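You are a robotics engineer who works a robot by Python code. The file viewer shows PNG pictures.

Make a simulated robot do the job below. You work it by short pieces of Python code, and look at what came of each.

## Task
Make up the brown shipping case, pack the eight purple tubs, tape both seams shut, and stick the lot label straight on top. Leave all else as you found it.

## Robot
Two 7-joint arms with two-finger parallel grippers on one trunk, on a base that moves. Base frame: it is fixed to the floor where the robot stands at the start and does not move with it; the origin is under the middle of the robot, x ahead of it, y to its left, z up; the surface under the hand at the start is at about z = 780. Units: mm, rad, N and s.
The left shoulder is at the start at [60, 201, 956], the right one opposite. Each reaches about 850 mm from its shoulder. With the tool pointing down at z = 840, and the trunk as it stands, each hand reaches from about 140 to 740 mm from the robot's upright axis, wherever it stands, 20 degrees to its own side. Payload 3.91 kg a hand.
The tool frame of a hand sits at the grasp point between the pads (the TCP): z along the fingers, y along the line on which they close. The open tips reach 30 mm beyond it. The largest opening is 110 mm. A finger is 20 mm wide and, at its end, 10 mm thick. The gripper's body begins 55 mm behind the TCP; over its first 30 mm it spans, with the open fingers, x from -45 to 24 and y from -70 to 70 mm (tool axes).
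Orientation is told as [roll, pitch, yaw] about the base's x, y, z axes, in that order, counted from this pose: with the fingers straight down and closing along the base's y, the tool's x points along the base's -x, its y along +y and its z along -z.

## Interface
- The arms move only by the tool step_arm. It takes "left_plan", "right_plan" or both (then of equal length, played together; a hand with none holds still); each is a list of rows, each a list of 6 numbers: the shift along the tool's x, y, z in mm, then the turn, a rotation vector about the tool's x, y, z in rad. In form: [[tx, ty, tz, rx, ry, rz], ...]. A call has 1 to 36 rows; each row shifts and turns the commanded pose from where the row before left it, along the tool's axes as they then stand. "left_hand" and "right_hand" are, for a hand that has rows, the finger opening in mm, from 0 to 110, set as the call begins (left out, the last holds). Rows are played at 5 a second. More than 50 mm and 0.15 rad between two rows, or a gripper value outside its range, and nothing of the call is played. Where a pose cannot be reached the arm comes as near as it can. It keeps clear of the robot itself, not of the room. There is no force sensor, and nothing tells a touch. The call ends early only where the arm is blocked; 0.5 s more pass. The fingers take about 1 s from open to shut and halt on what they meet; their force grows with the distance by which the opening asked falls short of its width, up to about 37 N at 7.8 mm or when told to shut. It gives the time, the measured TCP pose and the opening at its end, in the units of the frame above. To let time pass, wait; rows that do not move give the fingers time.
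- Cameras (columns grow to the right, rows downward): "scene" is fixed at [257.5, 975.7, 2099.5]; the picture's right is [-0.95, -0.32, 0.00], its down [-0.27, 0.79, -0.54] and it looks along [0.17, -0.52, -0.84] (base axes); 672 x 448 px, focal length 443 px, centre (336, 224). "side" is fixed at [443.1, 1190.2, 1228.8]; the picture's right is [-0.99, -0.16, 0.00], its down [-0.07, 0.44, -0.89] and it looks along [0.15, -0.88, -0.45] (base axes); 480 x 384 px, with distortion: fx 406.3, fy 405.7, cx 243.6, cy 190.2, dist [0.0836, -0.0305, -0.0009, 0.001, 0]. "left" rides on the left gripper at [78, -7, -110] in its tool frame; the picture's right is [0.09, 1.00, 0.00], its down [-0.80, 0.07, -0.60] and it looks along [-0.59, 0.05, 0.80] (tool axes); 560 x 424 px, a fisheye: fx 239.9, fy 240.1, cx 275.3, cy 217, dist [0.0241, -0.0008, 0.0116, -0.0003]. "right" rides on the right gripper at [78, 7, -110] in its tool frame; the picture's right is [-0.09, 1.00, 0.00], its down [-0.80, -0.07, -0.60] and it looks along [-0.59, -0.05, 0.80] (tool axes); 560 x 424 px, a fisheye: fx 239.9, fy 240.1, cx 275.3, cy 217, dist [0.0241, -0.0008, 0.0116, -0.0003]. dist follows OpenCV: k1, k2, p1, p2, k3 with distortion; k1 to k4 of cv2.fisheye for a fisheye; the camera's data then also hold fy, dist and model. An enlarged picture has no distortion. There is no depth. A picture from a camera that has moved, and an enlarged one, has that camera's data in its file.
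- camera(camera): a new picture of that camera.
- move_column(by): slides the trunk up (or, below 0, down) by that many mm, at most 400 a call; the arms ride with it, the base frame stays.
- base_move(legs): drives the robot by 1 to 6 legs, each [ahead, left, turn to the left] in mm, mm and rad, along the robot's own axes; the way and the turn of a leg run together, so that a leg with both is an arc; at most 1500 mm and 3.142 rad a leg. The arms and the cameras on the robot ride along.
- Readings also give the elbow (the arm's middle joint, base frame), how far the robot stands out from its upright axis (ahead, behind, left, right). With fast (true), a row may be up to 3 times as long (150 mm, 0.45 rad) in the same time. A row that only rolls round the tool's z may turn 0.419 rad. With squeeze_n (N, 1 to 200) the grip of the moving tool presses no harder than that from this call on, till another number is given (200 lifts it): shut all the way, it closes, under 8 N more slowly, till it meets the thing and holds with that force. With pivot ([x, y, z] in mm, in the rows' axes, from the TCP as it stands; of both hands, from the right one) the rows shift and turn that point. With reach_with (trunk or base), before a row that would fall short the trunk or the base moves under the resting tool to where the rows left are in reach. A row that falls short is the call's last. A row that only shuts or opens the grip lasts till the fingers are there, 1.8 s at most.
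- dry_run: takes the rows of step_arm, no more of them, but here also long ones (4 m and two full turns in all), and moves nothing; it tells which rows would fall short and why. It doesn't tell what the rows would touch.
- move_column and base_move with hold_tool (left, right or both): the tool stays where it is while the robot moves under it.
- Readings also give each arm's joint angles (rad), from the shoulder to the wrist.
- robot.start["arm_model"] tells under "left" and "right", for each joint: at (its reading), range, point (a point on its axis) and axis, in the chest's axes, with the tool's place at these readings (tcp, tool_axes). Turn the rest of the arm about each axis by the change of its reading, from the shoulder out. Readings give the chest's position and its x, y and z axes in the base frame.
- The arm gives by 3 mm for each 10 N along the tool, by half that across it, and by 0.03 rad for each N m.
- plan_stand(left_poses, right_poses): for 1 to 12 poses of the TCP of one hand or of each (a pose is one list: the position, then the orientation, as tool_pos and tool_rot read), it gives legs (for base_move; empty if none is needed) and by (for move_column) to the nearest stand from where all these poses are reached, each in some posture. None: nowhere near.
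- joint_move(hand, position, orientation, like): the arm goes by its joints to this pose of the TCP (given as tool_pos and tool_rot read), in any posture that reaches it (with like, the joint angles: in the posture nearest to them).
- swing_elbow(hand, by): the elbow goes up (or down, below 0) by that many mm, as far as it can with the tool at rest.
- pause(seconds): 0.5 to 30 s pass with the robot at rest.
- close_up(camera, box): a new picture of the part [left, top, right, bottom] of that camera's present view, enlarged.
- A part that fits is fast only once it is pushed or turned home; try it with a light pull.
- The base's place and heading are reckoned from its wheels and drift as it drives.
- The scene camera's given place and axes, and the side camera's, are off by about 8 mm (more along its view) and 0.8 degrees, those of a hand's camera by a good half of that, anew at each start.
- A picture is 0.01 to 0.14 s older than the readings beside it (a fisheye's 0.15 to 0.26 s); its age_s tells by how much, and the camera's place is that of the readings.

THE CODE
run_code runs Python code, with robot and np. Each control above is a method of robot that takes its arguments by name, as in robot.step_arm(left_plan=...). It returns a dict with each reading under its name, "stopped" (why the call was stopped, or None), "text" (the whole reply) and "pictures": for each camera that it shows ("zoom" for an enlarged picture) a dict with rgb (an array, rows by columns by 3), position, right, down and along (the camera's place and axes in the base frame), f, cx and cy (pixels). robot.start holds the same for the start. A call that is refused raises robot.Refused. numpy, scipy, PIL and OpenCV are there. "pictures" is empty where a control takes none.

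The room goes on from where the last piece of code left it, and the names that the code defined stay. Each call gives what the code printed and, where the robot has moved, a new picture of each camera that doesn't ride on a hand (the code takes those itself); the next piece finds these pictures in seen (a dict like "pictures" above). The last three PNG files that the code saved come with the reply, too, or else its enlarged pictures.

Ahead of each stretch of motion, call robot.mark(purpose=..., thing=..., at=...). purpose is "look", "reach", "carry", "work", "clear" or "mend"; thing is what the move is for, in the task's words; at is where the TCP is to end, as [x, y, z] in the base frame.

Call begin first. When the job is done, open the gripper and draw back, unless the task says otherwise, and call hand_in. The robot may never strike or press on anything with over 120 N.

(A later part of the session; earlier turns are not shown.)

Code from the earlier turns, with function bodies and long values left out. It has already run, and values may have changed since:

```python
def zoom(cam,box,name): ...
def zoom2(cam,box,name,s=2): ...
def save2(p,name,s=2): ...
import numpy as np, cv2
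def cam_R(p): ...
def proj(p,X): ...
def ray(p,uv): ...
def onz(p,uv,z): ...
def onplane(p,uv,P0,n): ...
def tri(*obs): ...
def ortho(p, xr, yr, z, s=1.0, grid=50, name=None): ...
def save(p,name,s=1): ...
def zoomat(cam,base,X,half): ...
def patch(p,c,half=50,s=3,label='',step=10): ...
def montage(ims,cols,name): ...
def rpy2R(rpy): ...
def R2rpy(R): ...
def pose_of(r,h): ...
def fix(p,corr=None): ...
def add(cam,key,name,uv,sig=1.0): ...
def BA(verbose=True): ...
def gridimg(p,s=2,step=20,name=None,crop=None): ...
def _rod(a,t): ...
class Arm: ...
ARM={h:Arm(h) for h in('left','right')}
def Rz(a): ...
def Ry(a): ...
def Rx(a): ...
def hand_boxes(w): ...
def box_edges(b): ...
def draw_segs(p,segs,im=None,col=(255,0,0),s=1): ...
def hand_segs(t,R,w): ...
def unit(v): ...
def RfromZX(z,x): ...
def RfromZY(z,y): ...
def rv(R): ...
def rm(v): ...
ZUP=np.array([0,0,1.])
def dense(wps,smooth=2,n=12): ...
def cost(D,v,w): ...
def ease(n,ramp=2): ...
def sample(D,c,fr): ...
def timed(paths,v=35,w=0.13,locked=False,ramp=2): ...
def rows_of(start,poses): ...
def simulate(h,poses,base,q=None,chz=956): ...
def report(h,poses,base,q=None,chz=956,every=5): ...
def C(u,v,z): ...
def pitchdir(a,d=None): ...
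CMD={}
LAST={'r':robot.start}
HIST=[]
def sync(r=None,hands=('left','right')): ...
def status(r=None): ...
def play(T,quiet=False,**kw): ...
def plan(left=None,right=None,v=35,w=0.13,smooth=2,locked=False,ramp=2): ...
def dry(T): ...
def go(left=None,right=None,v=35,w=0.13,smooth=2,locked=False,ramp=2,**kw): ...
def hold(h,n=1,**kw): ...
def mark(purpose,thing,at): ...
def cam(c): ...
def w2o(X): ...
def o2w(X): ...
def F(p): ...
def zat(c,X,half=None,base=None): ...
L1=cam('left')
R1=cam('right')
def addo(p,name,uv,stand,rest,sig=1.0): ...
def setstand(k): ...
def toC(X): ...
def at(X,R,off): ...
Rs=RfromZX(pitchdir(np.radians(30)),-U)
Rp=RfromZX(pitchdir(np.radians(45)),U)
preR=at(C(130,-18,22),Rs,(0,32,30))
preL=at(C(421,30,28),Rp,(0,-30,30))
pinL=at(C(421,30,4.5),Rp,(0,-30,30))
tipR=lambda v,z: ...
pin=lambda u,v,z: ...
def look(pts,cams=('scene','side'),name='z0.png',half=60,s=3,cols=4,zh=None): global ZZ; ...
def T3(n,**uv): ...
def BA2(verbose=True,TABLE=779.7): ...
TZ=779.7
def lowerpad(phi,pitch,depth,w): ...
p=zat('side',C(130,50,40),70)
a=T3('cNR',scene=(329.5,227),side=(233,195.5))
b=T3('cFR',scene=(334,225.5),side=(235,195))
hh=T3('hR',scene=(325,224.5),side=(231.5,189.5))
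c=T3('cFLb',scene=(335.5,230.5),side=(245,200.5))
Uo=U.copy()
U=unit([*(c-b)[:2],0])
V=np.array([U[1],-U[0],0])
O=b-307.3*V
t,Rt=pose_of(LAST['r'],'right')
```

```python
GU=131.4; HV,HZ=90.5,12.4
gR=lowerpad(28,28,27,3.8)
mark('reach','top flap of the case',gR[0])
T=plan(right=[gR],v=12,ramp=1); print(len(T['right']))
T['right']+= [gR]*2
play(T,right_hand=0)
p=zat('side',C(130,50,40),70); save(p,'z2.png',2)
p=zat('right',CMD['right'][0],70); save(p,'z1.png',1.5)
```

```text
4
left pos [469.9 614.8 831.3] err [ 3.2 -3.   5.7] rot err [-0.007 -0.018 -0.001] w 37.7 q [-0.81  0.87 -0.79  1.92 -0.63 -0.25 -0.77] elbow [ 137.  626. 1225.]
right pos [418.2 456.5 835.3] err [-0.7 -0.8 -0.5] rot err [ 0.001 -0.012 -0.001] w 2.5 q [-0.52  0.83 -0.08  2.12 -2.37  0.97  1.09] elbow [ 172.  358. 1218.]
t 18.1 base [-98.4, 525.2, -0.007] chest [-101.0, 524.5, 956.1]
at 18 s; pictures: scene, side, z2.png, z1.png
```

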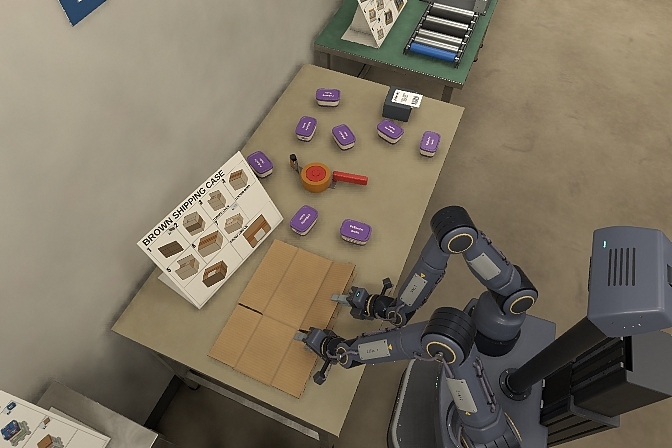

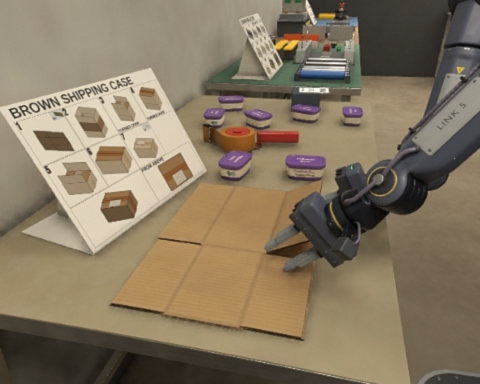

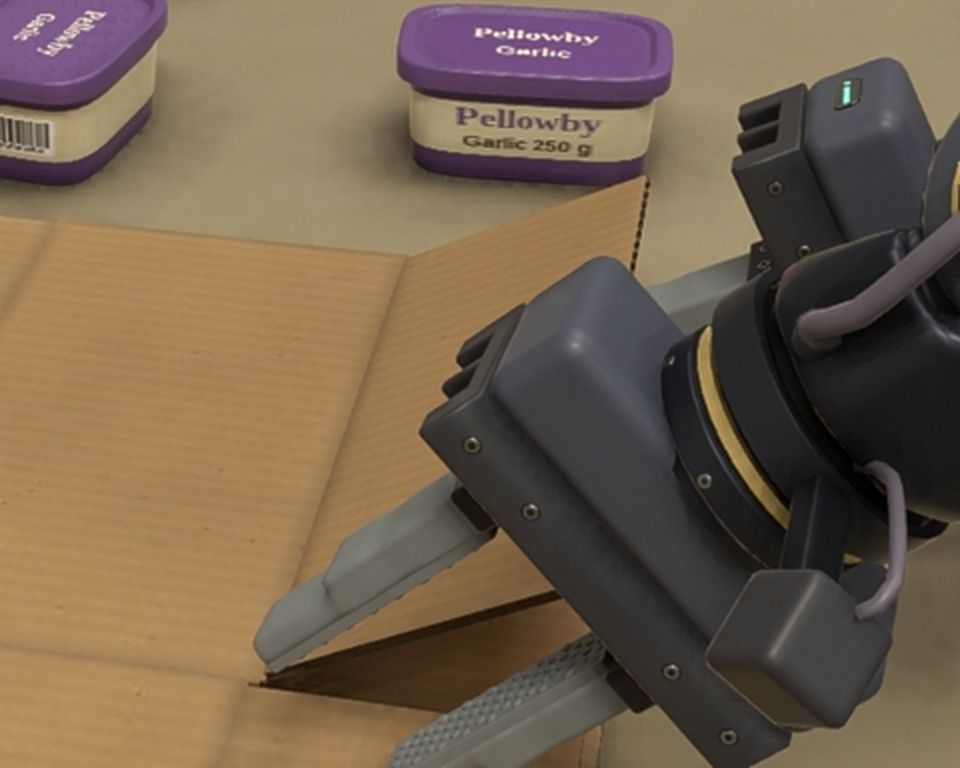

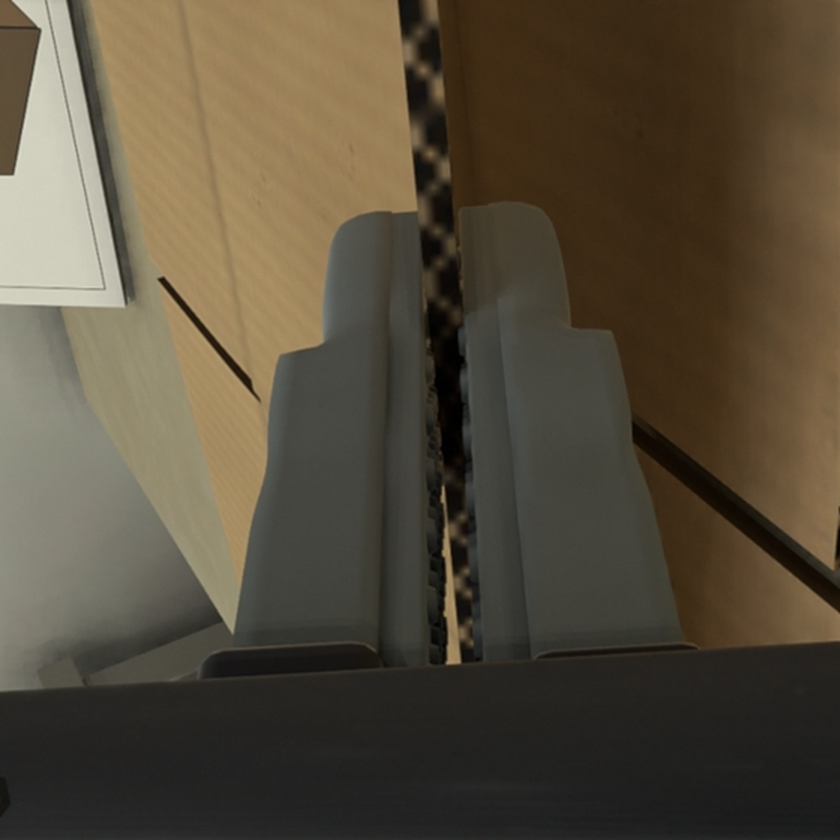

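```python
montage([gridimg(L1,2.5,20,crop=(300,40,560,330)),gridimg(R1,2.5,20,crop=(360,40,560,330))],2,'z0.png')
h8=r'''
def T44(p,R): M=np.eye(4); M[:3,:3]=R; M[:3,3]=p; return M
def PR(M): return M[:3,3].copy(),M[:3,:3].copy()
def Tr(*v): return T44(np.array(v,float),np.eye(3))
def RotAbout(axis,ang,pt): 
    R=rm(unit(axis)*ang); pt=np.array(pt,float); return T44(pt-R@pt,R)
'''
open('/workdir/helpers.py','a').write(h8); exec(h8)
# case frame: x=v, y=u, z=n, fixed to panel C
TC0=T44(O,np.stack([V,U,ZUP],1))
GA=np.linalg.inv(TC0)@T44(*CMD['right']); TH0=np.radians(2.0); PH0=28.0; WH=180.0
def handA(TC,th,phi,G=None):
    th=np.radians(th)
    return PR(TC@Tr(0,WH*(np.cos(TH0)-np.cos(th)),WH*(np.sin(th)-np.sin(TH0)))@RotAbout([0,1,0],np.radians(phi-PH0),[90.3,0,10.3])@(GA if G is None else G))
yw=np.radians(20); zc=np.array([np.cos(yw),-np.sin(yw),0]); RC=RfromZY(zc,[0,0,1])
GC=T44(np.array([36,226,1.9])-30*zc,RC)
def handC(TC,psi,back=0): return PR(TC@RotAbout([0,1,0],-np.radians(psi),[90,0,3.85])@GC@Tr(0,0,-back))
def tilt(tau,dv=0): return TC0@Tr(dv,0,0)@RotAbout([0,1,0],np.radians(tau),[307.3,0,0])
TC1=tilt(16,-15)
base=LAST['r']['robot x, y, heading']
seqR=[handA(tilt(t,-15*t/16),2,28+t/8) for t in np.linspace(0,16,5)]+[handA(TC1,th,30) for th in np.linspace(2,125,14)]
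o=report('right',seqR,base,LAST['r']['right_joint angles'],every=3)
seqL=timed({'left':dense([CMD['left'],(CMD['left'][0]+[-40,10,40],CMD['left'][1]),handC(TC1,0,75),handC(TC1,0)])})['left']
o=report('left',seqL,base,LAST['r']['left_joint angles'],every=2)
print(RC)
```

```text
r 0 [419. 457. 836.] [-0.51  0.82 -0.06  2.13 -2.36  0.97  1.07] elbow [ 177.  356. 1214.] 
r 3 [427. 457. 899.] [-0.57  0.58 -0.09  1.99 -1.74  0.62  0.41] elbow [ 117.  318. 1256.] 
r 6 [442. 459. 947.] [-0.59  0.51 -0.11  1.84 -1.28  0.63 -0.08] elbow [  97.  307. 1265.] 
r 9 [ 467.  495. 1023.] [-0.63  0.53 -0.04  1.57 -1.02  0.82 -0.38] elbow [  98.  316. 1265.] 
r 12 [ 488.  565. 1073.] [-0.74  0.68 -0.05  1.23 -0.9   1.01 -0.5 ] elbow [ 118.  367. 1252.] 
r 15 [ 499.  651. 1084.] [-0.86  0.92 -0.1   0.86 -0.79  1.15 -0.56] elbow [ 138.  443. 1218.] 
r 18 [ 498.  734. 1054.] [-0.93  1.2  -0.17  0.51 -0.7   1.25 -0.58] elbow [ 150.  517. 1159.] 
l 0 [459. 620. 833.] [-0.82  0.84 -0.79  1.96 -0.61 -0.25 -0.8 ] elbow [ 135.  627. 1231.] 
l 2 [418. 620. 865.] [-0.97  0.75 -0.91  2.15 -0.51 -0.4  -0.92] elbow [  94.  631. 1254.] 
l 4 [386. 606. 876.] [-0.97  0.76 -0.9   2.33 -0.34 -0.82 -1.11] elbow [  95.  629. 1252.] 
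l 6 [396. 576. 873.] [-0.81  0.87 -0.72  2.31 -0.25 -1.15 -1.23] elbow [ 141.  623. 1225.] 
l 8 [425. 562. 864.] [-0.74  0.9  -0.63  2.2  -0.22 -1.08 -1.27] elbow [ 159.  630. 1216.] 
[[ 0.342  0.     0.94 ]
 [ 0.94   0.    -0.342]
 [-0.     1.     0.   ]]
at 18 s; pictures: z0.png
```

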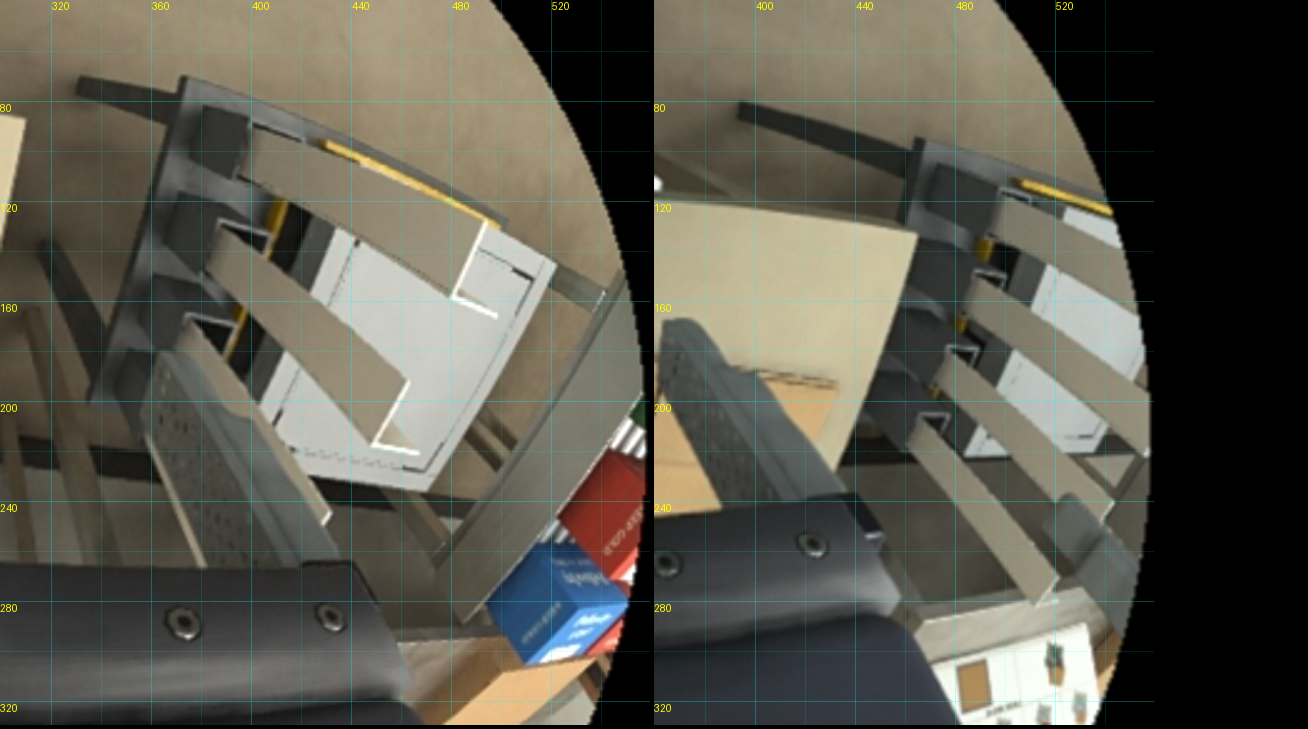

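```python
print(tri((F(L1),(372,70)),(F(R1),(463,95))), tri((F(L1),(432,246)),(F(R1),(543,242))), tri((F(L1),(462,191)),(F(R1),(558,199))))
h9=r'''
def chest(r=None):
    r=r or LAST['r']; return np.array(r['chest position']),Rz(r['robot x, y, heading'][2])
def family(h,pose,q0,base=None,n=14,step=0.15):
    """self-motion of the arm at one pose"""
    A=ARM[h]; o,B=chest() if base is None else (np.array([base[0],base[1],base[3]]),Rz(base[2]))
    p=B.T@(pose[0]-o); R=B.T@pose[1]
    q,ep,er,Ps=A.ik(p,R,q0,60,0.0); out=[(q,ep,er,Ps@B.T+o)]
    for sg in(1,-1):
        qq=q.copy(); prev=None
        for k in range(n):
            t,Rt,Ps,As=A.fk(qq); J=np.concatenate([np.cross(As,t-Ps).T/300,As.T]); nv=np.linalg.svd(J)[2][-1]
            if prev is None: nv=nv*sg*np.sign(nv[2])
            elif nv@prev<0: nv=-nv
            prev=nv; qq,ep,er,Ps=A.ik(p,R,qq+step*nv,8,0.0)
            if ep>2 or er>0.02: break
            out=out+[(qq,ep,er,Ps@B.T+o)] if sg>0 else [(qq,ep,er,Ps@B.T+o)]+out
    return out
def jpath(h,q0,q1,n=8):
    o,B=chest(); out=[]
    for t in np.linspace(0,1,n):
        p,R,Ps,As=ARM[h].fk(np.array(q0)*(1-t)+np.array(q1)*t); out.append((B@p+o,B@R,Ps@B.T+o))
    return out
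'''
open('/workdir/helpers.py','a').write(h9); exec(h9)
fam=family('left',handC(TC1,0,70),o[5][0],n=14,step=0.3)
for q,ep,er,Ps in fam: print(q.round(2),Ps[3].round(),Ps[5].round())
```

```text
(array([ 253.94 , 1005.906,  531.128]), [2.7, 2.7]) (array([ 484.649, 1021.19 ,  943.754]), [1.5, 1.5]) (array([ 400.003, 1070.17 ,  901.535]), [0.0, 0.0])
[-1.27  2.06 -1.65  2.41 -0.14 -1.58  0.2 ] [ 45. 402. 905.] [186. 678. 936.]
[-1.27  2.06 -1.65  2.41 -0.14 -1.58  0.2 ] [ 45. 402. 905.] [186. 678. 936.]
[-1.27  2.06 -1.65  2.41 -0.14 -1.58  0.2 ] [ 45. 402. 905.] [186. 678. 936.]
[-1.27  2.06 -1.65  2.41 -0.14 -1.58  0.2 ] [ 45. 402. 905.] [186. 678. 936.]
[-1.27  2.06 -1.65  2.41 -0.14 -1.58  0.2 ] [ 45. 402. 905.] [186. 678. 936.]
[-1.27  2.06 -1.65  2.41 -0.14 -1.58  0.2 ] [ 45. 402. 905.] [186. 678. 936.]
[-1.27  2.06 -1.65  2.41 -0.14 -1.58  0.2 ] [ 45. 402. 905.] [186. 678. 936.]
[-1.28  2.01 -1.62  2.41 -0.16 -1.57  0.14] [ 46. 400. 923.] [186. 678. 935.]
[-1.28  1.82 -1.52  2.41 -0.21 -1.53 -0.06] [ 52. 402. 986.] [186. 678. 935.]
[-1.26  1.63 -1.43  2.41 -0.25 -1.48 -0.26] [  61.  416. 1048.] [186. 678. 935.]
[-1.22  1.44 -1.33  2.41 -0.28 -1.43 -0.46] [  72.  443. 1105.] [186. 678. 935.]
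[-1.17  1.26 -1.22  2.41 -0.3  -1.37 -0.66] [  84.  481. 1154.] [186. 678. 935.]
[-1.09  1.1  -1.1   2.41 -0.31 -1.31 -0.85] [  97.  527. 1193.] [186. 678. 935.]
[-0.99  0.95 -0.96  2.41 -0.31 -1.25 -1.03] [ 109.  576. 1220.] [186. 678. 935.]
[-0.86  0.83 -0.8   2.41 -0.3  -1.2  -1.21] [ 121.  625. 1236.] [186. 678. 935.]
[-0.71  0.74 -0.62  2.41 -0.28 -1.16 -1.36] [ 131.  670. 1242.] [186. 678. 935.]
[-0.54  0.68 -0.44  2.41 -0.25 -1.13 -1.51] [ 139.  711. 1242.] [186. 678. 935.]
[-0.37  0.64 -0.24  2.41 -0.23 -1.1  -1.64] [ 147.  749. 1237.] [186. 678. 935.]
[-0.19  0.62 -0.04  2.41 -0.2  -1.07 -1.77] [ 153.  783. 1227.] [186. 678. 935.]
[-0.01  0.63  0.16  2.41 -0.16 -1.05 -1.89] [ 158.  815. 1214.] [186. 678. 935.]
[ 0.16  0.66  0.35  2.41 -0.13 -1.04 -2.03] [ 163.  847. 1197.] [186. 678. 935.]
[ 0.33  0.71  0.54  2.41 -0.09 -1.02 -2.18] [ 168.  879. 1174.] [186. 678. 935.]
[ 0.48  0.78  0.72  2.41 -0.04 -1.01 -2.34] [ 171.  910. 1144.] [186. 678. 935.]
[ 0.62  0.88  0.88  2.41  0.02 -1.01 -2.52] [ 174.  939. 1107.] [186. 678. 935.]
[ 0.72  1.01  1.02  2.41  0.08 -1.02 -2.71] [ 175.  964. 1061.] [186. 678. 935.]
[ 0.81  1.15  1.14  2.41  0.14 -1.04 -2.92] [ 173.  981. 1009.] [186. 678. 935.]
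[ 0.84  1.22  1.19  2.41  0.16 -1.05 -3.  ] [172. 986. 986.] [186. 678. 935.]
[ 0.84  1.22  1.19  2.41  0.16 -1.05 -3.  ] [172. 986. 986.] [186. 678. 935.]
[ 0.84  1.22  1.19  2.41  0.16 -1.05 -3.  ] [172. 986. 986.] [186. 678. 935.]
at 18 s; pictures: none, as the robot has not moved
```

```python
upL=(CMD['left'][0]+[-45,20,85],CMD['left'][1]@np.eye(3))
qa=simulate('left',timed({'left':dense([CMD['left'],upL])})['left'],base,LAST['r']['left_joint angles'])[-1][0]
qb=fam[21][0]; print(qa.round(2),qb.round(2))
for p,R,Ps in jpath('left',qa,qb):
    lo=min((p+R@a)[2] for bx in hand_boxes(40) for e in box_edges(bx) for a in e)
    print(p.round(),R[:,2].round(2),'lowest',round(lo),'elbow',Ps[3].round(),'wrist',Ps[5].round())
T=plan(left=[upL]); r=dry(T); print({k:v for k,v in r.items() if k not in('text',)})
```

```text
[-0.91  0.51 -0.79  2.06 -0.71 -0.01 -0.86] [ 0.33  0.71  0.54  2.41 -0.09 -1.02 -2.18]
[417. 637. 911.] [ 0.69 -0.13 -0.71] lowest 868 elbow [  59.  703. 1279.] wrist [ 274.  664. 1056.]
[403. 610. 876.] [ 0.66 -0.26 -0.71] lowest 833 elbow [  87.  714. 1269.] wrist [ 268.  664. 1020.]
[389. 588. 852.] [ 0.64 -0.38 -0.67] lowest 809 elbow [ 113.  731. 1258.] wrist [259. 665. 990.]
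[377. 571. 841.] [ 0.64 -0.47 -0.61] lowest 798 elbow [ 135.  754. 1244.] wrist [246. 666. 966.]
[369. 561. 840.] [ 0.67 -0.52 -0.53] lowest 798 elbow [ 152.  781. 1228.] wrist [231. 668. 948.]
[364. 561. 848.] [ 0.72 -0.54 -0.43] lowest 806 elbow [ 164.  811. 1211.] wrist [216. 670. 938.]
[364. 571. 863.] [ 0.79 -0.5  -0.34] lowest 814 elbow [ 169.  844. 1193.] wrist [201. 673. 934.]
[364. 592. 882.] [ 0.87 -0.42 -0.26] lowest 827 elbow [ 168.  879. 1174.] wrist [186. 678. 935.]
4 rows; every row is in reach
{'stopped': None, 'every row is in reach': '', 'pictures': {}}
at 18 s; pictures: scene, side
```

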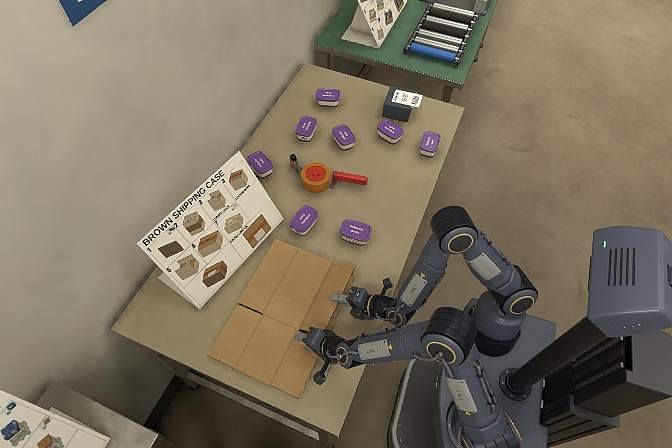

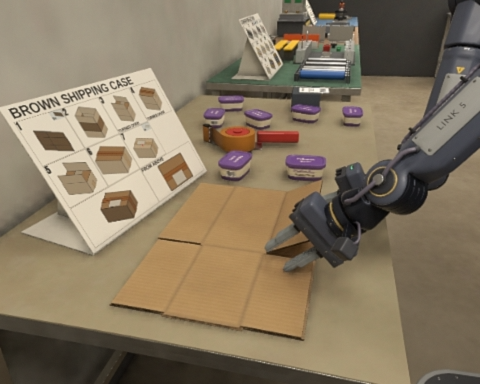

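```python
def simulate(h,poses,base,q=None,chz=956,center=0.03,iters=10):
    A=ARM[h]; q=A.q0 if q is None else np.array(q); B=Rz(base[2]); o=np.array([base[0]-1.5,base[1],chz]); out=[]
    for p,R in poses:
        q,ep,er,Ps=A.ik(B.T@(p-o),B.T@R,q,iters=iters,center=center); out.append((q,ep,er,Ps@B.T+o))
    return out
H0=HIST[0]; stL=(np.array([343.7,760.4,1081.5]),rpy2R([0,0.001,-0.009])); stR=(np.array([264.2,433.6,1070.1]),rpy2R([0,0.001,-0.01]))
for cen in (0,0.01,0.03,0.08):
    p1=timed({'left':dense([stL,(preL[0]+[-25,0,50],Rp),preL])},v=15,w=0.05)['left']; a=simulate('left',p1,base,None,center=cen)[-1][0]
    p2=timed({'left':dense([pinL,(pinL[0]+[0,0,28],Rp),(CMD['left'][0]+[0,0,28],Rp),CMD['left']])},v=15)['left']; b=simulate('left',p2,base,[-0.39,0.67,-0.65,1.93,-0.97,-0.3,-0.82],center=cen)[-1][0]
    p3=timed({'right':dense([stR,(preR[0]+[-25,4,35],Rs),preR])},v=15,w=0.05)['right']; c=simulate('right',p3,base,None,center=cen)[-1][0]
    print(cen,a.round(2),b.round(2),c.round(2))
print('real [-0.35  0.59 -0.57  1.93 -1.09 -0.21 -0.75] [-0.81  0.87 -0.79  1.92 -0.63 -0.25 -0.77] [-0.67  0.79 -0.04  2.21 -2.08  1.04  1.08]')
for yaw,pit in [(0,45),(25,45),(40,45),(40,55),(30,35)]:
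    Rm=Rz(-np.radians(yaw))@RfromZX(pitchdir(np.radians(pit)),U)
    mid=(C(262,-25,112),Rm)
    s=timed({'left':dense([CMD['left'],(CMD['left'][0]+[-20,5,30],CMD['left'][1]),mid,handC(TC1,0,65),handC(TC1,0)])},v=15,w=0.05)['left']
    for cen in(0,0.03):
        o_=simulate('left',s,base,LAST['r']['left_joint angles'],center=cen); print(yaw,pit,cen,o_[-1][0].round(2),o_[-1][3][3].round())
```

```text
0 [-0.38  0.62 -0.61  1.91 -1.12 -0.23 -0.7 ] [-0.8   0.88 -0.78  1.92 -0.65 -0.25 -0.75] [-0.67  0.8  -0.04  2.21 -2.09  1.05  1.08]
0.01 [-0.36  0.61 -0.58  1.91 -1.1  -0.22 -0.73] [-0.8   0.88 -0.78  1.92 -0.63 -0.25 -0.77] [-0.72  0.8  -0.1   2.21 -2.09  1.01  1.1 ]
0.03 [-0.32  0.6  -0.53  1.91 -1.06 -0.2  -0.78] [-0.79  0.87 -0.76  1.92 -0.61 -0.24 -0.81] [-0.77  0.81 -0.16  2.21 -2.09  0.97  1.13]
0.08 [-0.28  0.58 -0.47  1.91 -0.99 -0.17 -0.87] [-0.77  0.86 -0.74  1.92 -0.56 -0.24 -0.87] [-0.81  0.81 -0.21  2.21 -2.08  0.95  1.15]
real [-0.35  0.59 -0.57  1.93 -1.09 -0.21 -0.75] [-0.81  0.87 -0.79  1.92 -0.63 -0.25 -0.77] [-0.67  0.79 -0.04  2.21 -2.08  1.04  1.08]
0 45 0 [-1.    1.13 -0.97  2.19 -0.25 -1.16 -0.89] [ 125.  533. 1180.]
0 45 0.03 [-0.89  1.02 -0.83  2.19 -0.24 -1.12 -1.06] [ 139.  576. 1201.]
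25 45 0 [-0.84  0.97 -0.76  2.19 -0.24 -1.1  -1.14] [ 146.  596. 1207.]
25 45 0.03 [-0.76  0.91 -0.66  2.19 -0.23 -1.08 -1.24] [ 154.  623. 1214.]
40 45 0 [-0.65  0.86 -0.52  2.19 -0.22 -1.06 -1.36] [ 163.  656. 1218.]
40 45 0.03 [-0.59  0.83 -0.46  2.19 -0.21 -1.04 -1.42] [ 167.  671. 1218.]
40 55 0 [-0.56  0.82 -0.42  2.19 -0.21 -1.04 -1.45] [ 170.  681. 1218.]
40 55 0.03 [-0.55  0.82 -0.41  2.19 -0.21 -1.04 -1.46] [ 170.  682. 1218.]
30 35 0 [-0.82  0.96 -0.74  2.19 -0.24 -1.1  -1.16] [ 147.  602. 1209.]
30 35 0.03 [-0.73  0.9  -0.63  2.19 -0.23 -1.07 -1.27] [ 156.  631. 1215.]
at 18 s; pictures: none, as the robot has not moved
```

```python
h10=r'''
def hand_boxes(w):
    a=w/2
    return [(-10,10,a,a+10,10,30),(-10,10,-a-10,-a,10,30),(-11,11,a,a+15,-55,10),(-11,11,-a-15,-a,-55,10),
       (-24,24,-max(60,a+15),max(60,a+15),-108,-55),(-45,-24,-22,22,-105,-60),(-38,38,-38,38,-170,-108),(62,100,-22,22,-140,-98),(35,70,-8,8,-150,-125),(-42,42,-42,42,-245,-170)]
def box_pts(b,st=12):
    g=[np.linspace(b[2*i],b[2*i+1],max(2,int(np.ceil((b[2*i+1]-b[2*i])/st))+1)) for i in range(3)]
    X=np.stack(np.meshgrid(*g,indexing='ij'),-1).reshape(-1,3)
    on=np.zeros(len(X),bool)
    for i in range(3): on|=(X[:,i]==g[i][0])|(X[:,i]==g[i][-1])
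    return X[on]
_HP={}
def hand_pts(pose,w,skip=0):
    k=(round(w),skip)
    if k not in _HP: _HP[k]=np.concatenate([box_pts(b) for b in hand_boxes(w)[skip:]])
    return _HP[k]@pose[1].T+pose[0]
def box_dist(X,M,b):
    Y=(X-M[:3,3])@M[:3,:3]; lo=np.array(b[0::2]);hi=np.array(b[1::2]); d=np.maximum(lo-Y,Y-hi)
    return float((np.linalg.norm(np.maximum(d,0),axis=1)+np.minimum(d.max(1),0)).min())
def hand_obbs(pose,w): M=T44(*pose); return [(M,b) for b in hand_boxes(w)]
def clear(X,obbs): return min(box_dist(X,M,b) for M,b in obbs)
def seg_dist(a,b,c,d):
    A=np.linspace(a,b,15);B=np.linspace(c,d,15); return float(np.linalg.norm(A[:,None]-B[None],axis=2).min())
def arm_gap(Pl,Pr):
    return min(seg_dist(Pl[i],Pl[j],Pr[k],Pr[l]) for i,j in((1,3),(3,5)) for k,l in((1,3),(3,5)))
CL,CW,CH,CT,CF=260.0,180.0,127.0,3.85,89.5
def case_obbs(TC,th,fl=None):
    """case frame: x along the tube (0 = near flap edge), y=u, z=n. fl: outward bends in degrees, keys An,Bn,Cn,Dn,Af.."""
    fl=fl or {}; th=np.radians(th); y0=176.6; d=np.array([0,-np.cos(th),np.sin(th)])*CW
    P={'CD':np.array([0,y0,CT]),'CB':np.array([0,y0+CL,CT])}; P['AD']=P['CD']+d; P['AB']=P['CB']+d; out={}
    for n,a,b in(('C','CB','CD'),('D','CD','AD'),('A','AD','AB'),('B','AB','CB')):
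        e=unit(P[b]-P[a]); ln=np.linalg.norm(P[b]-P[a]); R=np.stack([[1,0,0],e,np.cross([1,0,0],e)],1); M=TC@T44(P[a],R)
        ins=0 if n in'AC' else 4.0
        out[n]=(M,(90+ins,217.3-ins,0,ln,0,CT))
        out[n+'n']=(M@RotAbout([0,1,0],np.radians(fl.get(n+'n',0)),[90+ins,0,0]),(0.5+ins,90+ins,3,ln-3,0,CT))
        out[n+'f']=(M@RotAbout([0,1,0],-np.radians(fl.get(n+'f',0)),[217.3-ins,0,0]),(217.3-ins,306.8-ins,3,ln-3,0,CT))
    return out
def obb_segs(obbs): return [(M[:3,:3]@a+M[:3,3],M[:3,:3]@b+M[:3,3]) for M,bx in obbs for a,b in box_edges(bx)]
'''
open('/workdir/helpers.py','a').write(h10); exec(h10)
S=cam('side'); p=zat('side',C(220,150,20),130,S)
draw_segs(F(p),obb_segs(case_obbs(TC0,2,{'An':28}).values())+hand_segs(*CMD['left'],38),s=2.5).save('z0.png')
upL=(CMD['left'][0]+[-65,45,105],CMD['left'][1])
qa=simulate('left',timed({'left':dense([CMD['left'],upL])},v=10)['left'],base,LAST['r']['left_joint angles'],center=0.005)[-1][0]
tg=handC(TC1,0,75); tg=(tg[0]+[0,5,12],tg[1])
fam=family('left',tg,qb,n=2,step=0.3); qb2=fam[3][0]; print(qa.round(2),qb2.round(2),fam[3][3][3].round())
for p,R,Ps in jpath('left',qa,qb2):
    X=hand_pts((p,R),40)
    print(p.round(),'table',round(X[:,2].min()-TZ),'case',round(clear(X,case_obbs(TC0,2,{'An':28}).values())),'right',round(clear(X,hand_obbs(CMD['right'],4))))
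```

```text
[-0.89  0.36 -0.77  2.1  -0.8   0.06 -0.86] [ 0.51  0.71  0.74  2.43 -0.02 -0.97 -2.31] [ 153.  912. 1161.]
[401. 662. 931.] table 109 case 97 right 125
[389. 627. 895.] table 73 case 61 right 98
[376. 598. 870.] table 47 case 38 right 71
[365. 576. 855.] table 33 case 36 right 46
[357. 564. 853.] table 31 case 43 right 30
[355. 562. 861.] table 40 case 51 right 27
[356. 573. 876.] table 56 case 55 right 42
[360. 599. 896.] table 70 case 60 right 71
at 18 s; pictures: z0.png
```

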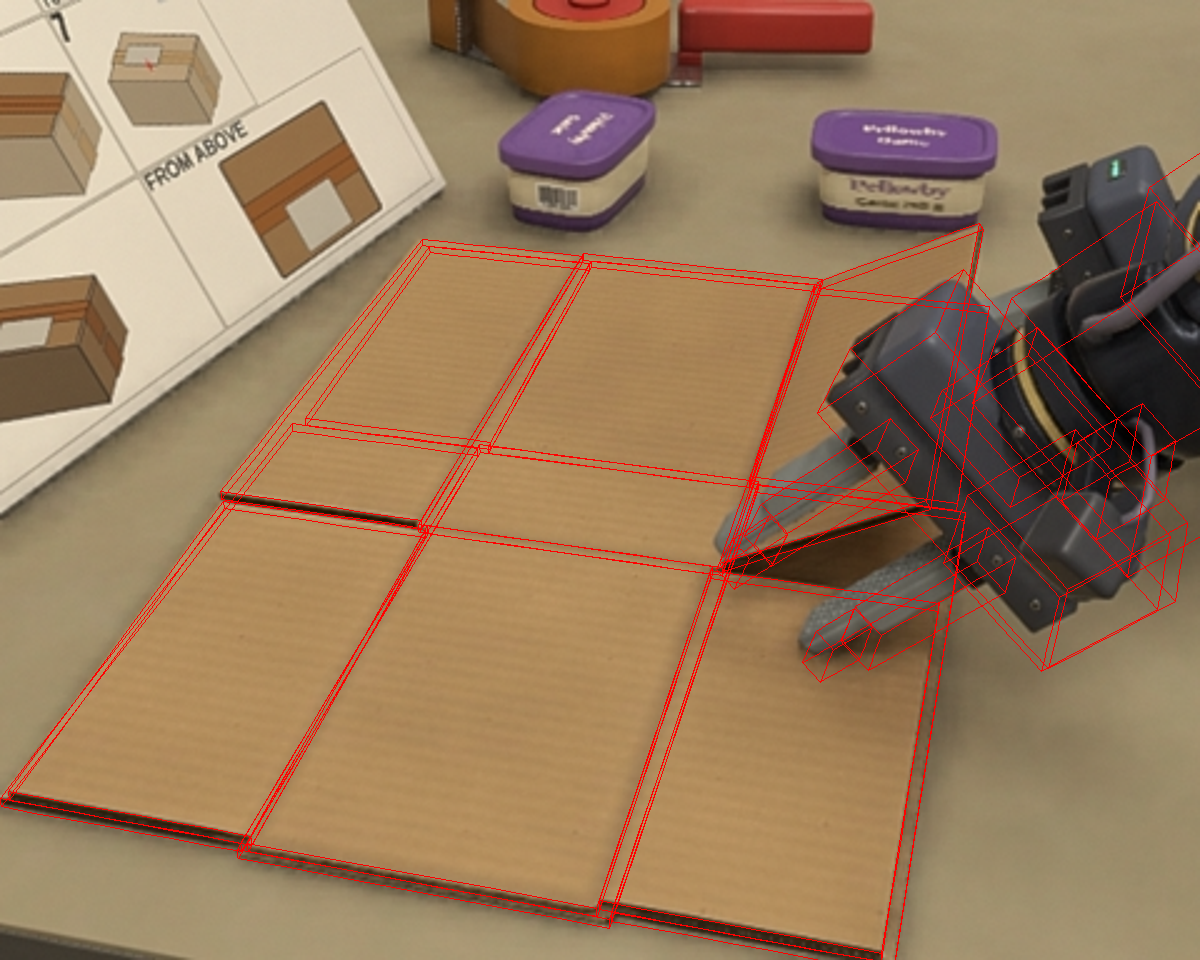

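```python
def jmove(h,pose,like=None):
    kw={'like':[float(x) for x in like]} if like is not None else {}
    r=robot.joint_move(hand=h,position=[float(x) for x in pose[0]],orientation=[float(x) for x in R2rpy(pose[1])],**kw); LAST['r']=r
    CMD[h]=pose
    if r.get('stopped'): print(r['text'])
    return r
mark('reach','lower flap of the case',tg[0])
go(left=[upL],v=40,quiet=True)
jmove('left',tg,qb2); status()
mark('work','brown shipping case',handA(TC1,2,30)[0])
go(right=[handA(tilt(t,-15*t/16),2,28+t/8) for t in np.linspace(0,16,5)[1:]],v=25,w=0.08,smooth=0)
obs=case_obbs(TC1,2,{'An':30})
p=zat('side',C(220,100,60),130); draw_segs(F(p),obb_segs(obs.values()),s=2.5).save('z0.png')
p=cam('left'); draw_segs(F(p),obb_segs([obs['Cn'],obs['Bn'],obs['Dn']]),s=2).save('z1.png')
```

```text
left pos [360.1 599.3 895.6] err [0.2 0.5 0.1] rot err [-0.006  0.006 -0.001] w 39.8 q [ 0.51  0.71  0.75  2.44 -0.02 -0.98 -2.31] elbow [ 154.  914. 1162.]
right pos [416.6 457.6 835.7] err [-2.3  0.3 -0.1] rot err [ 0.005 -0.014  0.003] w 2.6 q [-0.52  0.83 -0.08  2.13 -2.38  0.98  1.1 ] elbow [ 175.  358. 1215.]
t 22.8 base [-98.5, 525.2, -0.007] chest [-100.0, 525.2, 957.2]
left pos [360.2 599.  895.7] err [0.3 0.2 0.2] rot err [-0.006  0.006 -0.001] w 39.8 q [ 0.51  0.7   0.75  2.44 -0.02 -0.97 -2.3 ] elbow [ 155.  911. 1161.]
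right pos [433.3 456.1 917.1] err [ 0.1  0.1 -1.1] rot err [-0.    -0.013 -0.004] w 2.6 q [-0.59  0.54 -0.12  1.9  -1.44  0.59  0.1 ] elbow [  99.  311. 1263.]
t 25.1 base [-98.5, 525.2, -0.007] chest [-100.1, 525.3, 954.5]
at 25 s; pictures: scene, side, z0.png, z1.png
```

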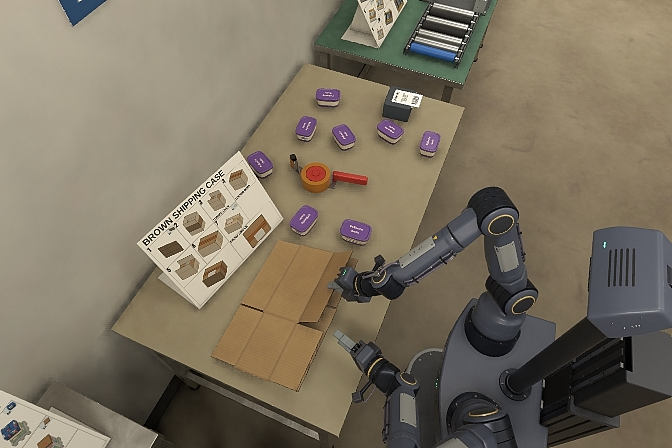

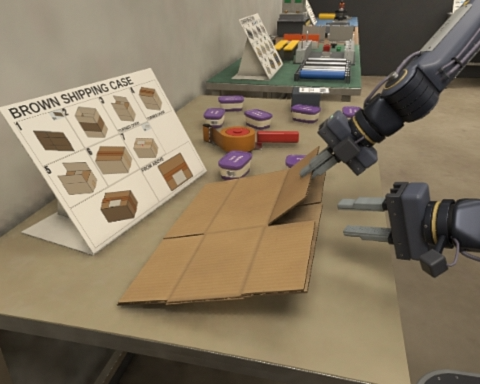

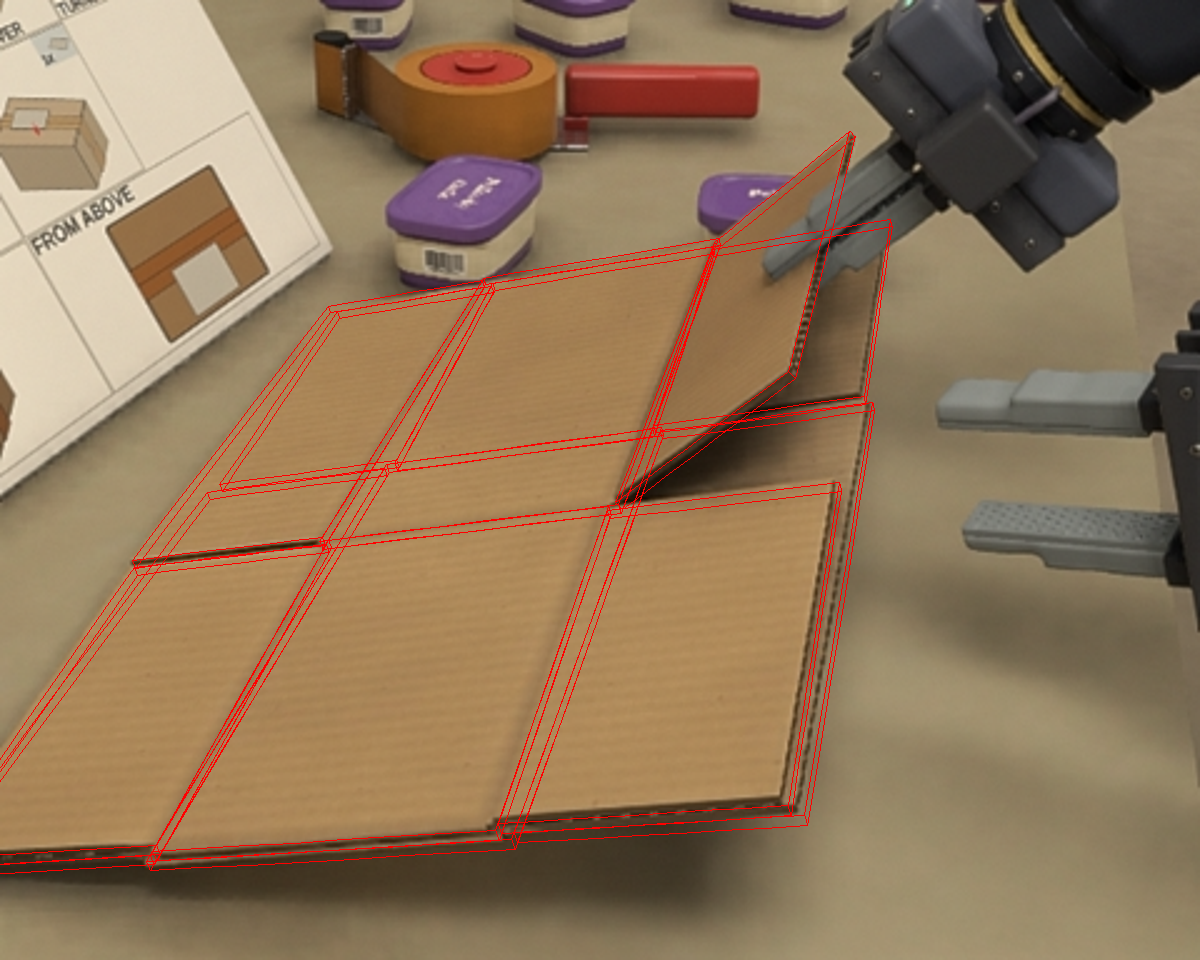

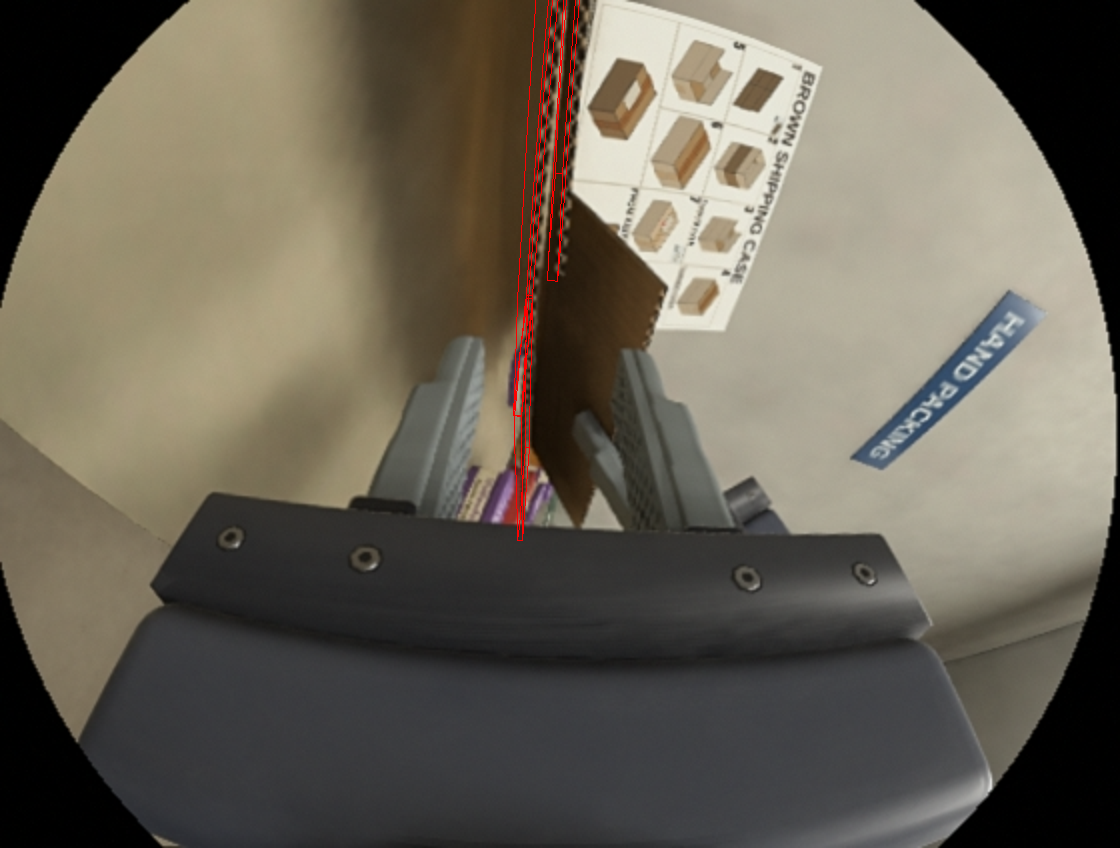

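```python
GC=T44(np.array([38,224,3.6])-30*zc,RC)
gL=handC(TC1,0)
X=hand_pts(gL,40); print('pinch clear',{k:round(box_dist(X,*v)) for k,v in obs.items() if k.endswith('n')},'right',round(clear(X,hand_obbs(CMD['right'],4))),'table',X[:,2].min()-TZ)
sL=simulate('left',timed({'left':dense([CMD['left'],handC(TC1,0,45),gL])},v=10)['left'],base,LAST['r']['left_joint angles'],center=0.005)
ths=np.linspace(2,125,14); sR=simulate('right',[handA(TC1,th,30) for th in ths],base,LAST['r']['right_joint angles'],center=0.005)
for th,s in zip(ths,sR):
    ob=case_obbs(TC1,th,{'An':30}); XR=hand_pts(handA(TC1,th,30),4)
    print(round(th),s[0].round(2),'armgap',round(arm_gap(sL[-1][3],s[3])),'hands',round(clear(XR,hand_obbs(gL,4))),'L-case',round(clear(hand_pts(gL,4),[v for k,v in ob.items() if k!='Cn'])),'R-case',round(clear(XR,[v for k,v in ob.items() if k!='An'])))
mark('reach','lower flap of the case',gL[0])
go(left=[handC(TC1,0,42),gL],v=22,left_hand=30)
p=zat('left',gL[0],60); save(p,'z1.png',1.5)
```

```text
pinch clear {'Cn': 16, 'Dn': 44, 'An': 4, 'Bn': 15} right 55 table 39.767638688283
2 [-0.58  0.55 -0.11  1.89 -1.41  0.59  0.07] armgap 234 hands 55 L-case 11 R-case 28
11 [-0.57  0.52 -0.08  1.83 -1.29  0.63 -0.09] armgap 253 hands 62 L-case 24 R-case 48
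21 [-0.56  0.5  -0.04  1.75 -1.19  0.7  -0.21] armgap 269 hands 72 L-case 38 R-case 62
30 [-0.57  0.51 -0.01  1.65 -1.11  0.77 -0.3 ] armgap 282 hands 77 L-case 41 R-case 62
40 [-0.58  0.54  0.02  1.55 -1.06  0.84 -0.37] armgap 290 hands 88 L-case 40 R-case 62
49 [-0.6   0.57  0.05  1.45 -1.02  0.91 -0.42] armgap 294 hands 103 L-case 40 R-case 62
59 [-0.63  0.63  0.06  1.33 -0.99  0.98 -0.45] armgap 293 hands 118 L-case 40 R-case 62
68 [-0.67  0.69  0.07  1.21 -0.97  1.04 -0.48] armgap 288 hands 132 L-case 39 R-case 62
78 [-0.7   0.76  0.08  1.09 -0.96  1.1  -0.5 ] armgap 279 hands 140 L-case 39 R-case 62
87 [-0.74  0.84  0.09  0.97 -0.96  1.16 -0.51] armgap 267 hands 144 L-case 38 R-case 62
97 [-0.77  0.93  0.09  0.84 -0.95  1.2  -0.52] armgap 251 hands 145 L-case 36 R-case 62
106 [-0.81  1.02  0.09  0.72 -0.95  1.24 -0.54] armgap 232 hands 145 L-case 33 R-case 62
116 [-0.84  1.12  0.09  0.59 -0.94  1.28 -0.54] armgap 210 hands 146 L-case 29 R-case 62
125 [-0.87  1.21  0.09  0.47 -0.94  1.31 -0.55] armgap 185 hands 149 L-case 24 R-case 62
left pos [425.2 560.5 864.9] err [-2.   0.7 -0.3] rot err [-0.001 -0.003 -0.001] w 29.8 q [ 0.38  0.92  0.68  2.18 -0.01 -0.94 -2.38] elbow [ 212.  887. 1118.]
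right pos [433.3 456.  917.1] err [ 0.1  0.  -1.1] rot err [ 0.    -0.01  -0.003] w 2.6 q [-0.59  0.54 -0.12  1.9  -1.44  0.59  0.1 ] elbow [  99.  311. 1263.]
t 26.7 base [-98.5, 525.2, -0.007] chest [-98.8, 524.7, 955.5]
at 27 s; pictures: scene, side, z1.png
```

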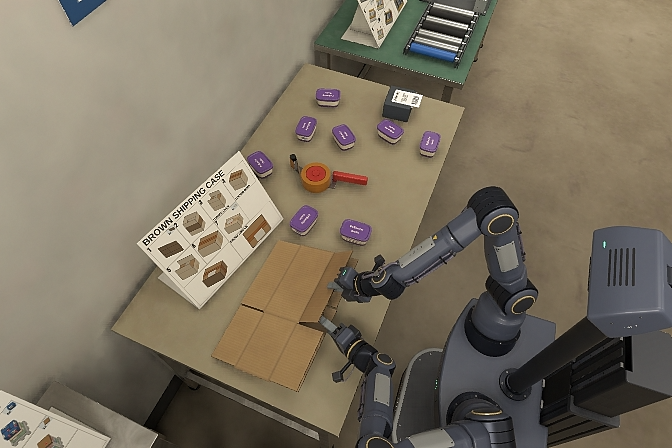

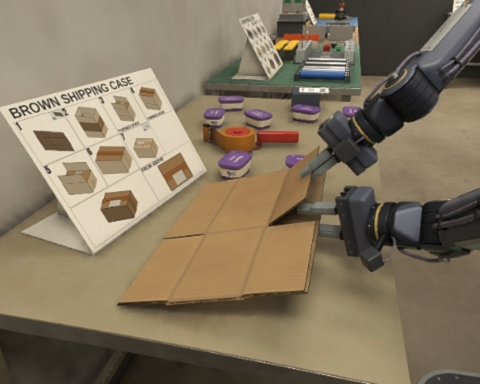

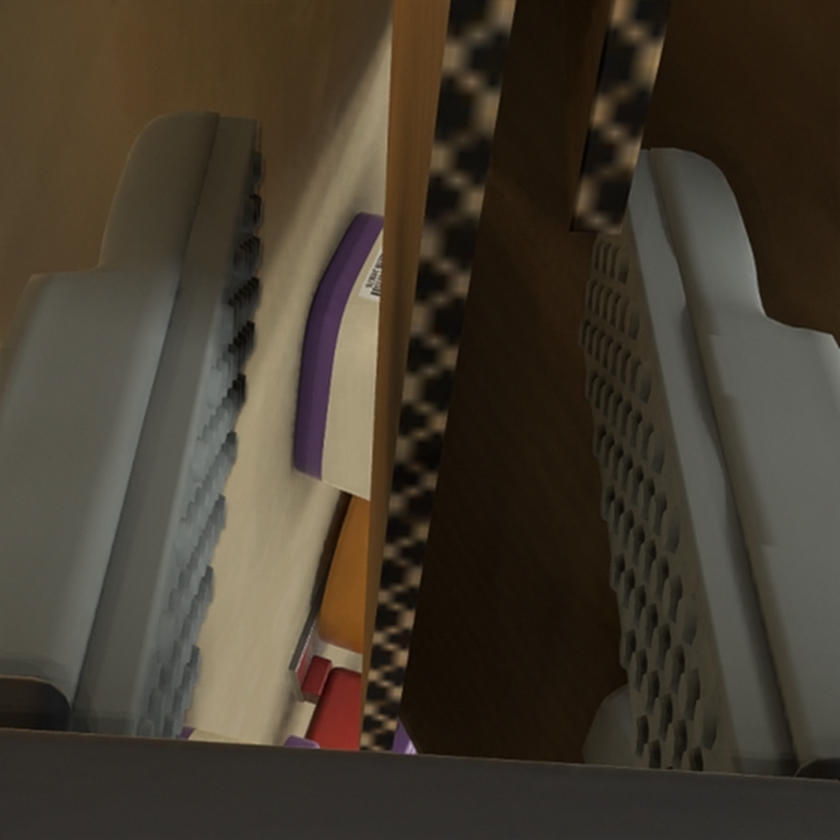

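```python
hold('left',1,left_hand=0,quiet=True)
mark('work','brown shipping case',handA(TC1,80,30)[0])
go(right=[handA(TC1,th,30) for th in np.linspace(2,80,14)[1:]],v=20,smooth=0)
obs=case_obbs(TC1,80,{'An':30})
p=zat('side',C(300,150,120),160); draw_segs(F(p),obb_segs(obs.values()),s=2.5).save('z0.png')
```

```text
left pos [428.8 562.3 865.5] err [1.6 2.5 0.3] rot err [-0.005  0.006  0.006] w 2.8 q [ 0.38  0.91  0.68  2.18 -0.   -0.94 -2.38] elbow [ 210.  885. 1118.]
right pos [ 493.2  599.1 1082.1] err [-0.6 -0.6 -0.5] rot err [-0.009 -0.008  0.   ] w 2.6 q [-0.71  0.77  0.09  1.08 -0.98  1.11 -0.49] elbow [ 135.  383. 1235.]
t 31.7 base [-98.5, 525.1, -0.007] chest [-98.4, 525.1, 955.5]
at 32 s; pictures: scene, side, z0.png
```

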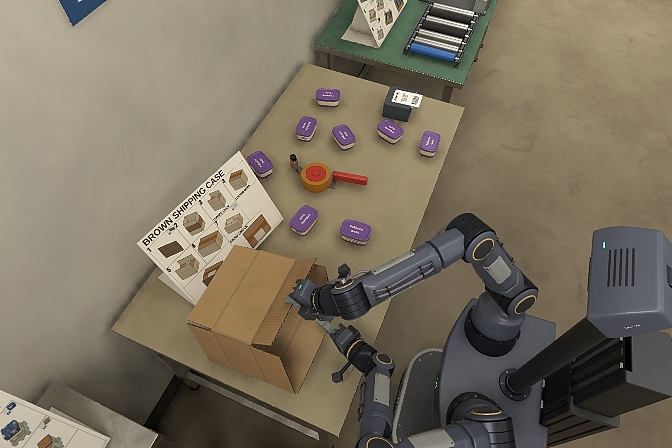

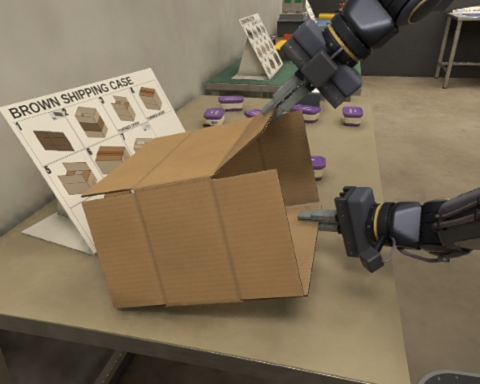

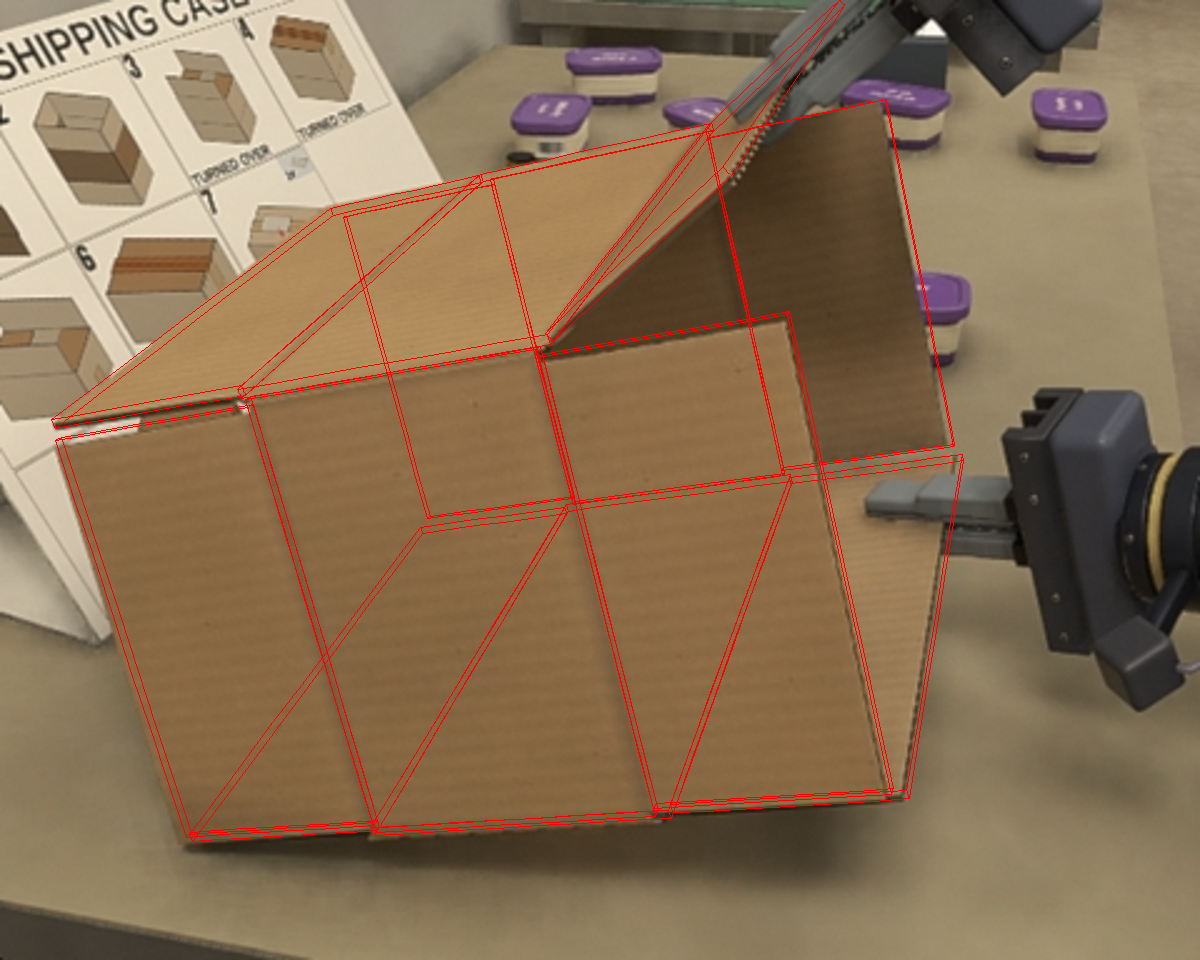

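```python
mark('work','brown shipping case',handA(TC1,118,30)[0])
go(right=[handA(TC1,th,30) for th in np.linspace(80,103,5)[1:]],v=18,smooth=0,ramp=1)
e=pose_of(LAST['r'],'right')[0]-CMD['right'][0]
if np.linalg.norm(e)<4:
    go(right=[handA(TC1,th,30) for th in np.linspace(103,118,4)[1:]],v=18,smooth=0,ramp=1)
```

```text
left pos [427.5 560.7 865.9] err [0.3 0.9 0.7] rot err [-0.002  0.011  0.007] w 2.8 q [ 0.37  0.91  0.68  2.18  0.01 -0.94 -2.38] elbow [ 211.  886. 1117.]
right pos [ 499.5  672.3 1078.7] err [-0.3  1.1 -2.1] rot err [-0.008 -0.012  0.003] w 2.7 q [-0.8   0.99  0.09  0.78 -0.97  1.22 -0.52] elbow [ 154.  448. 1202.]
t 33.3 base [-98.4, 525.1, -0.007] chest [-99.0, 525.5, 955.2]
left pos [427.4 560.5 866.1] err [0.2 0.7 0.9] rot err [-0.003  0.009  0.009] w 2.8 q [ 0.37  0.91  0.68  2.18  0.01 -0.94 -2.38] elbow [ 211.  886. 1117.]
right pos [ 499.2  716.9 1064.6] err [-0.1  1.5 -0.4] rot err [-0.009 -0.015  0.002] w 2.7 q [-0.85  1.13  0.09  0.59 -0.96  1.27 -0.53] elbow [ 157.  486. 1171.]
t 34.5 base [-98.5, 525.1, -0.007] chest [-99.0, 525.7, 955.2]
at 35 s; pictures: scene, side
```

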